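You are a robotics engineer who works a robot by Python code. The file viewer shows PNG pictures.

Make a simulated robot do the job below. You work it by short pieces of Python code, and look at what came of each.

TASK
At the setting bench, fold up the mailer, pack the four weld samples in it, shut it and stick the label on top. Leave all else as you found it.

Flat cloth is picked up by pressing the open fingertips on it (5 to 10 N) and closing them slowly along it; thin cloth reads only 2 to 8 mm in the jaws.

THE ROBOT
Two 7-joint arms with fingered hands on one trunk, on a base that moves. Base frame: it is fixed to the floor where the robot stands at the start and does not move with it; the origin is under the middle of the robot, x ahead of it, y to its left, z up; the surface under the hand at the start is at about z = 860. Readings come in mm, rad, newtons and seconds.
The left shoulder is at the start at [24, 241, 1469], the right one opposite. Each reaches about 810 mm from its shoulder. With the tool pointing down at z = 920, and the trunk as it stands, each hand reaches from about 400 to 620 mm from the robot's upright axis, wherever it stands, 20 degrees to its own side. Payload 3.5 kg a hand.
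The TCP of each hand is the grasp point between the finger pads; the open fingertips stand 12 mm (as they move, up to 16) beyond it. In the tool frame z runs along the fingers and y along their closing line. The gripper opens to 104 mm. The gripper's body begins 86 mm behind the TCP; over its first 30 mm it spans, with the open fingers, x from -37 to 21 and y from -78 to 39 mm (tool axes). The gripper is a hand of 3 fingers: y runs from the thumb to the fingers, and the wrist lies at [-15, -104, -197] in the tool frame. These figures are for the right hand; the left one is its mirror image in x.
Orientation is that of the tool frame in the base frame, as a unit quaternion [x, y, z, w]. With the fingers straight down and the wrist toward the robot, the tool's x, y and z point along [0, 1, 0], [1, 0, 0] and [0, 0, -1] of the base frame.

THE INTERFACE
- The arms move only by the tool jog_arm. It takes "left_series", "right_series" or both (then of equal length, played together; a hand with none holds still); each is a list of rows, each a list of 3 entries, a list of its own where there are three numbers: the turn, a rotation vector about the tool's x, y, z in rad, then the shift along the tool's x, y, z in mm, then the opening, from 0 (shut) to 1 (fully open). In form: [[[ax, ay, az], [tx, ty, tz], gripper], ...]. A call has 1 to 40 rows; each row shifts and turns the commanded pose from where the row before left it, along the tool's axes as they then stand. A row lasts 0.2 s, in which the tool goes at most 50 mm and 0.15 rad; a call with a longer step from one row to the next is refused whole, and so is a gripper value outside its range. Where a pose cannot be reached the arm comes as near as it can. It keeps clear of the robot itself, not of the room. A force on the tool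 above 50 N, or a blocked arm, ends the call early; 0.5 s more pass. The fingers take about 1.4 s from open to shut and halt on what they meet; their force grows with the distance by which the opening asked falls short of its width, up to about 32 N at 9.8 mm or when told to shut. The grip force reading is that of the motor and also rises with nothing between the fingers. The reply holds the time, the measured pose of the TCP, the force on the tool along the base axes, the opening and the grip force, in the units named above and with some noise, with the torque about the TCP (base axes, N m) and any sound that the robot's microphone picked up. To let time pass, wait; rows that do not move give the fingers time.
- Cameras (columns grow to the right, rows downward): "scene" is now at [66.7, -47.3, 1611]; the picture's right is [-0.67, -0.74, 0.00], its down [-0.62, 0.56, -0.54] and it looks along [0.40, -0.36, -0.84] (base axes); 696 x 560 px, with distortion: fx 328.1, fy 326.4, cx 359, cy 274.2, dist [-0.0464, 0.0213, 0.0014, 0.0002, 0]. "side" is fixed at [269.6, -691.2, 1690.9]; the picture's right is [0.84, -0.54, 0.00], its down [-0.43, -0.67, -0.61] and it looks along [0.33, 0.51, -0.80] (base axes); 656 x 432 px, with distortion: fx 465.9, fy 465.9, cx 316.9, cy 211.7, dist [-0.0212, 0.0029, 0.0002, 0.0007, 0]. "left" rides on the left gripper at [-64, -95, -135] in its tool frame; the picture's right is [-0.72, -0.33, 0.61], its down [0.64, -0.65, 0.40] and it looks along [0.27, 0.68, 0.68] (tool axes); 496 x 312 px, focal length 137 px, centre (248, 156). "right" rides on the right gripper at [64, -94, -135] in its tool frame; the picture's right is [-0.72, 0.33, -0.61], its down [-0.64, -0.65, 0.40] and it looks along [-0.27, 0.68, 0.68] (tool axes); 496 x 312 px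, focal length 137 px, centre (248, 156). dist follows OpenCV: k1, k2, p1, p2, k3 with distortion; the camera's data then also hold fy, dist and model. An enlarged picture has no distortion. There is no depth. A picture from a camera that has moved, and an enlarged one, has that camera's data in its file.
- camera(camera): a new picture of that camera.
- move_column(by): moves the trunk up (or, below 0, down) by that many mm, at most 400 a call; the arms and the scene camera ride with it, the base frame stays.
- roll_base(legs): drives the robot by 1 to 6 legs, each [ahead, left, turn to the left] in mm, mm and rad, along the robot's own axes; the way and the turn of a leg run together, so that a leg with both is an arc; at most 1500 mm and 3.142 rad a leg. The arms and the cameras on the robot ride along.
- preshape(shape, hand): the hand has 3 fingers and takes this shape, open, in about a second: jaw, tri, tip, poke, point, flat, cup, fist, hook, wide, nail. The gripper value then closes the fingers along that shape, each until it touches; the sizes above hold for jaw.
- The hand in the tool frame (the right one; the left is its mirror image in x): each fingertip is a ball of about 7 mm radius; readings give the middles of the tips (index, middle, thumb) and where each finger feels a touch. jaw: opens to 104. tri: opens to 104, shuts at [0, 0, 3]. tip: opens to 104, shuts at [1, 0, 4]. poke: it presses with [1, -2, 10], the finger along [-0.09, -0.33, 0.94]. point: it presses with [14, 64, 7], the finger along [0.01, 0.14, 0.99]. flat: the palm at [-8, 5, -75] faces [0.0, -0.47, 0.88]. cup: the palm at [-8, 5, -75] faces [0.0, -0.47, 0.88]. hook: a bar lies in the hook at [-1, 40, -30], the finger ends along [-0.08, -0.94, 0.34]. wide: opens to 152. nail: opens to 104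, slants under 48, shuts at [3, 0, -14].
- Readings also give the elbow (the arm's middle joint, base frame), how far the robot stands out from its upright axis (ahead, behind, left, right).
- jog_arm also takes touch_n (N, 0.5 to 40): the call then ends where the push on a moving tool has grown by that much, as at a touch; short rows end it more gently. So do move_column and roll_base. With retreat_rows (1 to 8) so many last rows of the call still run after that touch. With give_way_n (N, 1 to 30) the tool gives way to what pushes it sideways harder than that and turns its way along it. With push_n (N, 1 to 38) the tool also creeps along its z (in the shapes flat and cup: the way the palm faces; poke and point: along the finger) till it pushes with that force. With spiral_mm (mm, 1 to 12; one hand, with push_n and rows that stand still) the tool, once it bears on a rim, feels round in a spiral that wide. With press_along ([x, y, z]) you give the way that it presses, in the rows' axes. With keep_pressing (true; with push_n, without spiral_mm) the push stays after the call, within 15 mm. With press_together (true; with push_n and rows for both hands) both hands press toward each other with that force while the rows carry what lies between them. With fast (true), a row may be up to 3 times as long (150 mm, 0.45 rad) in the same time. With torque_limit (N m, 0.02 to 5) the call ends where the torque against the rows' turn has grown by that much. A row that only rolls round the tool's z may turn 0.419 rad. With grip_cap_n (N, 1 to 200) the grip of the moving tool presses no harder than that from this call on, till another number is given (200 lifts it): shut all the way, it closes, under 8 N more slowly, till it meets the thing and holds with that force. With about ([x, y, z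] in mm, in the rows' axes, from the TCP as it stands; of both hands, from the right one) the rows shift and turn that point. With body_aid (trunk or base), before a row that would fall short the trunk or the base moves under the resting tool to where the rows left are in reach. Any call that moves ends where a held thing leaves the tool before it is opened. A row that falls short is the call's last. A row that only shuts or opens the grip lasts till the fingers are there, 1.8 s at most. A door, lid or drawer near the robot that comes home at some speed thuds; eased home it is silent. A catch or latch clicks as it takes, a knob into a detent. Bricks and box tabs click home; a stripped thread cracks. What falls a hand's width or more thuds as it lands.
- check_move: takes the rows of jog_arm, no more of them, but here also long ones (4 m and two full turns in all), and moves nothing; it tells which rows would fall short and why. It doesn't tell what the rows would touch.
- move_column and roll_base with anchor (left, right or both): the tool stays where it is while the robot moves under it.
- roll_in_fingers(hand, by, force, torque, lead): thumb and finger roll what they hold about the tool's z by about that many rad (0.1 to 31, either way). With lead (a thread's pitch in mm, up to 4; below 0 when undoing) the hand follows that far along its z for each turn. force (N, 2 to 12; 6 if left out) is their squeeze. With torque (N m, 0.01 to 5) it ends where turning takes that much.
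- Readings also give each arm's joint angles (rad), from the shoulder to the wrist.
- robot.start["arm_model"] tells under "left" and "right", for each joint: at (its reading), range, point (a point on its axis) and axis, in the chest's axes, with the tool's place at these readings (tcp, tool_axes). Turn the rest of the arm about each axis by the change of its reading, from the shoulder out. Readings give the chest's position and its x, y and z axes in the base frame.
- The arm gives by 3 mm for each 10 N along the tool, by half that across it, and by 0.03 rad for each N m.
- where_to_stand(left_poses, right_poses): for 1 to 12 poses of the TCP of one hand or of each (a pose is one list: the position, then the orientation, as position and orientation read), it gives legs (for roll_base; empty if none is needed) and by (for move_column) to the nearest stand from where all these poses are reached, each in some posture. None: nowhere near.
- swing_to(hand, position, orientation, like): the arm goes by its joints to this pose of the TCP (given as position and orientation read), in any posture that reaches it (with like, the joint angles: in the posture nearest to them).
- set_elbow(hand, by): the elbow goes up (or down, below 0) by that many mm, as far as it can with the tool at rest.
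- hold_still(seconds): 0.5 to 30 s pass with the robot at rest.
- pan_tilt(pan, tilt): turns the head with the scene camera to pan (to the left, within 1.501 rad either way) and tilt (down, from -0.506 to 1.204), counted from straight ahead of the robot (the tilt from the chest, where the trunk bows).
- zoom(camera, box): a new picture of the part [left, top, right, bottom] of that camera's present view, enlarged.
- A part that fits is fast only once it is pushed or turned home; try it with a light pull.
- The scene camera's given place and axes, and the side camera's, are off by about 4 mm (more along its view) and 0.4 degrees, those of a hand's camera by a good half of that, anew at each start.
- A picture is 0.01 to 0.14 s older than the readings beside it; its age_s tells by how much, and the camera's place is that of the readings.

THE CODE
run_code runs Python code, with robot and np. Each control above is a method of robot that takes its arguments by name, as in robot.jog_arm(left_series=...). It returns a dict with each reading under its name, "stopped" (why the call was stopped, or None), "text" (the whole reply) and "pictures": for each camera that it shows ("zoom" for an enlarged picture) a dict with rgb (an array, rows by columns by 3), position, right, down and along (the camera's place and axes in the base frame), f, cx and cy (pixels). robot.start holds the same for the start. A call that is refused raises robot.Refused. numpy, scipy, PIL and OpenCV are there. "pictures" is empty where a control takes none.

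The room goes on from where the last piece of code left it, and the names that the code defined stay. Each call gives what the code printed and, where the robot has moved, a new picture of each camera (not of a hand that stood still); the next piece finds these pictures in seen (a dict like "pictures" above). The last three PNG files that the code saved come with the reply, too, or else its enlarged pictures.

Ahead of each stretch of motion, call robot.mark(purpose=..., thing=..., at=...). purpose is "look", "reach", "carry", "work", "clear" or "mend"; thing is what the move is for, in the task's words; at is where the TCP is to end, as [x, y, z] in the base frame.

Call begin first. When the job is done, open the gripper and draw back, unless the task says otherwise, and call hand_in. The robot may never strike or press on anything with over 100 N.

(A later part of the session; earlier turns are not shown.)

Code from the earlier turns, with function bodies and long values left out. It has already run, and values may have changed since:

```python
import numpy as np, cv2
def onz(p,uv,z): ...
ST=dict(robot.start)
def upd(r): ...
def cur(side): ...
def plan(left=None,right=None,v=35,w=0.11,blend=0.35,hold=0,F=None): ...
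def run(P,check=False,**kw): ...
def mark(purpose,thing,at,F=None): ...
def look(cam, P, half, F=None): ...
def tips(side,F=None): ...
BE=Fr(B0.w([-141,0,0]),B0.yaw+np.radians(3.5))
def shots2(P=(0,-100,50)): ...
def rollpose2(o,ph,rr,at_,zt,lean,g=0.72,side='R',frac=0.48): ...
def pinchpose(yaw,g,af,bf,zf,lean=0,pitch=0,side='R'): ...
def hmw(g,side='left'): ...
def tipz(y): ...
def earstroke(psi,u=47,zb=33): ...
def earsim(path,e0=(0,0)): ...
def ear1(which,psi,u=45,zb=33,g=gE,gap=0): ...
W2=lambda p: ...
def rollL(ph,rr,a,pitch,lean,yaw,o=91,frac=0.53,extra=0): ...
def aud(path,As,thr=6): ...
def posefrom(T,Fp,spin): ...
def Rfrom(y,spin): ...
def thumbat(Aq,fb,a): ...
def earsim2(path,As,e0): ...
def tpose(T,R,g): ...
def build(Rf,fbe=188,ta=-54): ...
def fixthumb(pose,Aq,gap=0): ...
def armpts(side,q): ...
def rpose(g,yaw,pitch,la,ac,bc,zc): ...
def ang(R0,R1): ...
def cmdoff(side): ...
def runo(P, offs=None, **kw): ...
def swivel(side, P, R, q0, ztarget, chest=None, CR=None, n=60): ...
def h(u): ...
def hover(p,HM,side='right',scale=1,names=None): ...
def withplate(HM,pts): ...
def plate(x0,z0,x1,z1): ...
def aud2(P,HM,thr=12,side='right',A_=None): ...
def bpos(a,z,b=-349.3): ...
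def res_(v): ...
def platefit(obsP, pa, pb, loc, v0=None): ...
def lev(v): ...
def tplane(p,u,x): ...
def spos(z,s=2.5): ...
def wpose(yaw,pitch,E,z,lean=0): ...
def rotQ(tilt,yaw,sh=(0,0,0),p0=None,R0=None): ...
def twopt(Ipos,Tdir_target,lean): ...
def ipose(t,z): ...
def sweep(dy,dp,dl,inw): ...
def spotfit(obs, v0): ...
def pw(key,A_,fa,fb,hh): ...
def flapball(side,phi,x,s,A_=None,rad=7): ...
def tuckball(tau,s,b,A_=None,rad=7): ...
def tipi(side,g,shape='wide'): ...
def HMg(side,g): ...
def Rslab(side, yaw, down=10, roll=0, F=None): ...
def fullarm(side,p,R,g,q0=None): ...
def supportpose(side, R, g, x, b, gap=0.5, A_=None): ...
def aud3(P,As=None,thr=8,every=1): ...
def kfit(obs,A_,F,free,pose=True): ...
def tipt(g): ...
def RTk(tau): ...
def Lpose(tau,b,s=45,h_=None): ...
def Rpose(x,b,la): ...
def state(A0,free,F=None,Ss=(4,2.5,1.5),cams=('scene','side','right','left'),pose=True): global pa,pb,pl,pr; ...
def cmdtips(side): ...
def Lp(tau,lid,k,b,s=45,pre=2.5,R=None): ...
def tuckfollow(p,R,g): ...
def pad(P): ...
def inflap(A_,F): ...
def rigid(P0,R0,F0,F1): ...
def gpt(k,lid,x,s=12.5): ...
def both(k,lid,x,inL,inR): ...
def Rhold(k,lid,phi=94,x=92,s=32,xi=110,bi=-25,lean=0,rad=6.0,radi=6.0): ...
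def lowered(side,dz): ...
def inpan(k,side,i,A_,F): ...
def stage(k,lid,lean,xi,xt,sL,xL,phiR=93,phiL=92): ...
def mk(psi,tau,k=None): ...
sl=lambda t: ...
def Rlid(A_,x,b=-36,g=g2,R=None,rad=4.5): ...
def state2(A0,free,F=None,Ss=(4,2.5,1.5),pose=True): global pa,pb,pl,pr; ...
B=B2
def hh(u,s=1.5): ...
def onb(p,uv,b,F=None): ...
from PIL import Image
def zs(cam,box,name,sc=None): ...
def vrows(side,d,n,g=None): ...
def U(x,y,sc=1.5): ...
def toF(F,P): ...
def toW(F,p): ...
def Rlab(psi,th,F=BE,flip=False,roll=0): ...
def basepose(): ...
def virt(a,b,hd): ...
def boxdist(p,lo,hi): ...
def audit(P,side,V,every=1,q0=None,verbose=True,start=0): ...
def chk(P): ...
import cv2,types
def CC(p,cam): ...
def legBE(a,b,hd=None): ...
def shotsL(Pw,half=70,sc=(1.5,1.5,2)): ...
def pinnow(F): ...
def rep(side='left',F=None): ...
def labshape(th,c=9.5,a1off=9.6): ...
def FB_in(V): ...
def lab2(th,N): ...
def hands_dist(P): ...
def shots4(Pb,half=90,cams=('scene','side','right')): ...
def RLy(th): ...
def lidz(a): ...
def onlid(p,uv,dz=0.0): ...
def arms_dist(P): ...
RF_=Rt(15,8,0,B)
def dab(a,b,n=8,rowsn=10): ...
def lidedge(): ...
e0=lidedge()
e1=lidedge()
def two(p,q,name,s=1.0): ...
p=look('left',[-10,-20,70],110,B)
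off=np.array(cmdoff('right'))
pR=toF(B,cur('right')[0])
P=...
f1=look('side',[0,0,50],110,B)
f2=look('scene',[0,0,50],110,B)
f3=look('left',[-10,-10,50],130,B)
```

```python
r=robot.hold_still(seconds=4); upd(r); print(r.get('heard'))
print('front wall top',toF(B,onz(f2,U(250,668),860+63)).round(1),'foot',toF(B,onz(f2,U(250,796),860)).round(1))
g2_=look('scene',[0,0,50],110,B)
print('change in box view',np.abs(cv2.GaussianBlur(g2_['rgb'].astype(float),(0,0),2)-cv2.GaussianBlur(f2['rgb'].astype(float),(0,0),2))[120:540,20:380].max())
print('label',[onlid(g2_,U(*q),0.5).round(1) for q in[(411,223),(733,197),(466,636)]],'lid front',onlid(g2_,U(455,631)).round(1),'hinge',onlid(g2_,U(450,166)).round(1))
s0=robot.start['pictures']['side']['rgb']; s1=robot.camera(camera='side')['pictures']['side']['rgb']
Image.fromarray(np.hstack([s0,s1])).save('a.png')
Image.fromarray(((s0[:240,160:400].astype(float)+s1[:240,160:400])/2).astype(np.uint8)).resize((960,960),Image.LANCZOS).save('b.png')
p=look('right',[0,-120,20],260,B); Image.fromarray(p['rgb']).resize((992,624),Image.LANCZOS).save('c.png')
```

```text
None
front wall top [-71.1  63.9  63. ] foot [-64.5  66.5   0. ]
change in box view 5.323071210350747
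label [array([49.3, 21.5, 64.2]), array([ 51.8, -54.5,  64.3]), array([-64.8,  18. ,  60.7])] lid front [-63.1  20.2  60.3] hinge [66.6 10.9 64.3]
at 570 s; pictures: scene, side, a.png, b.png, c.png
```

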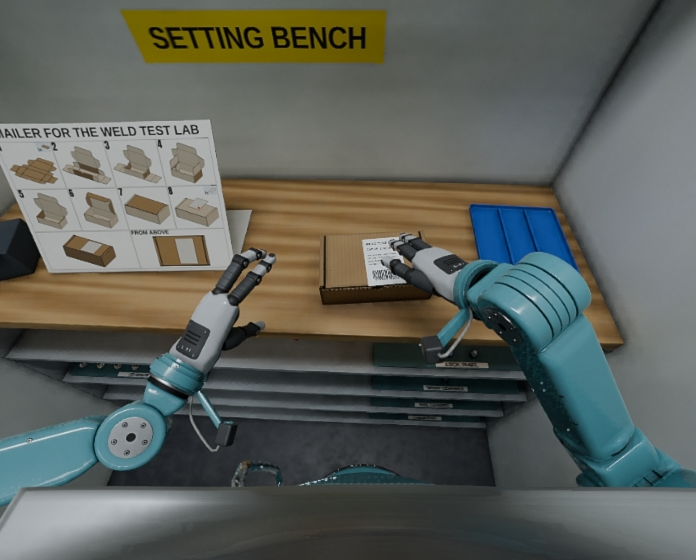

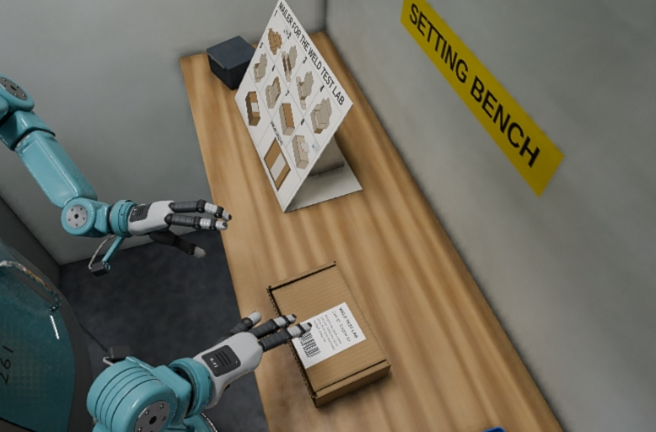

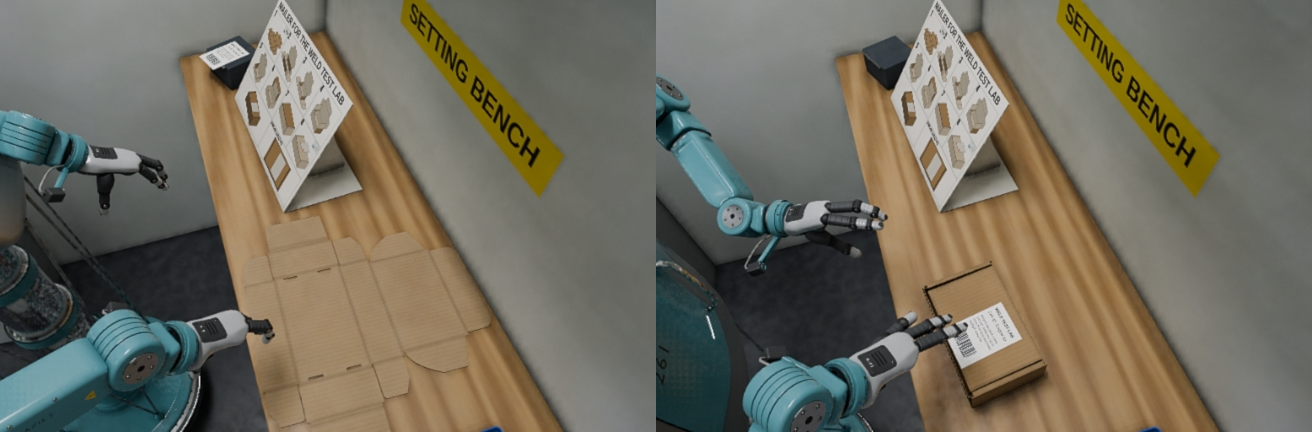

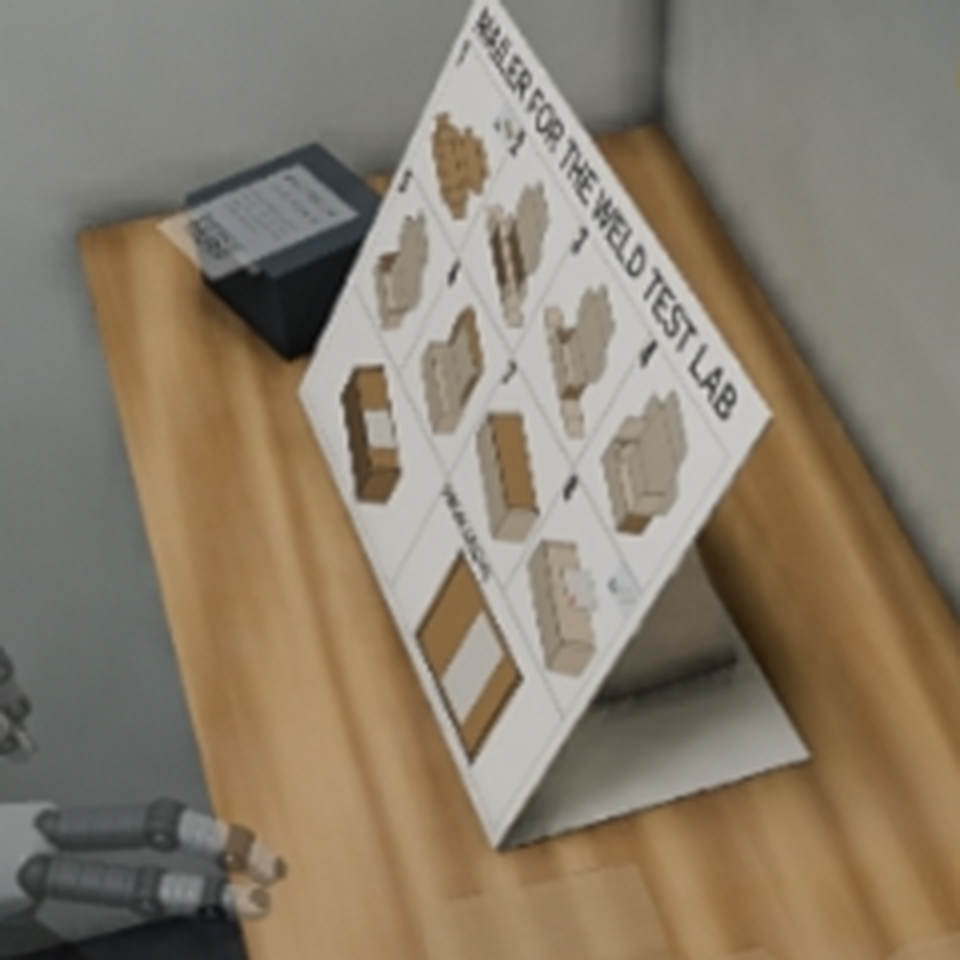

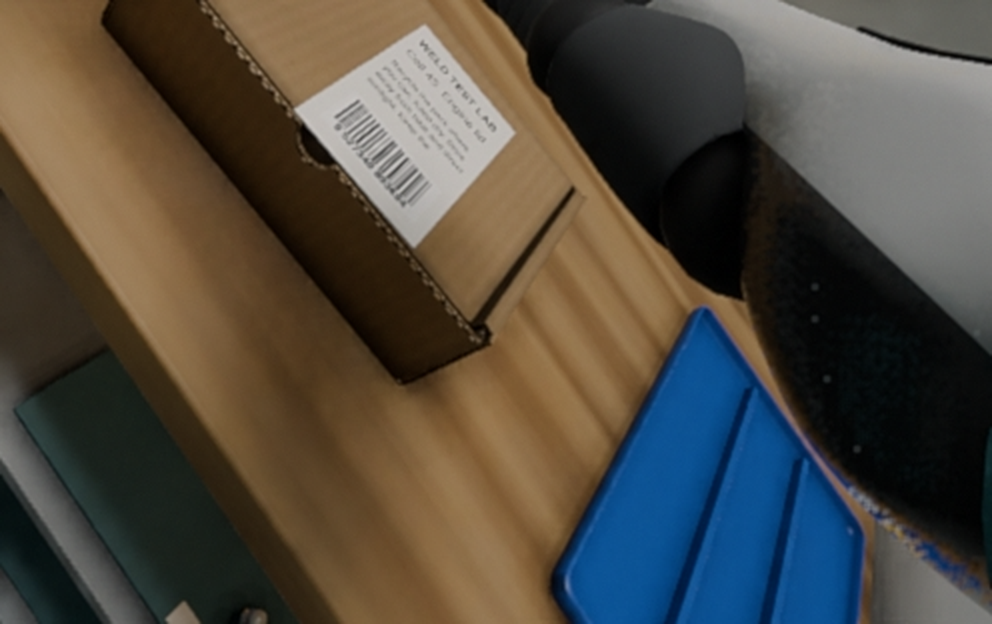

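Request:
hand_in()

```text
Handed in.
```

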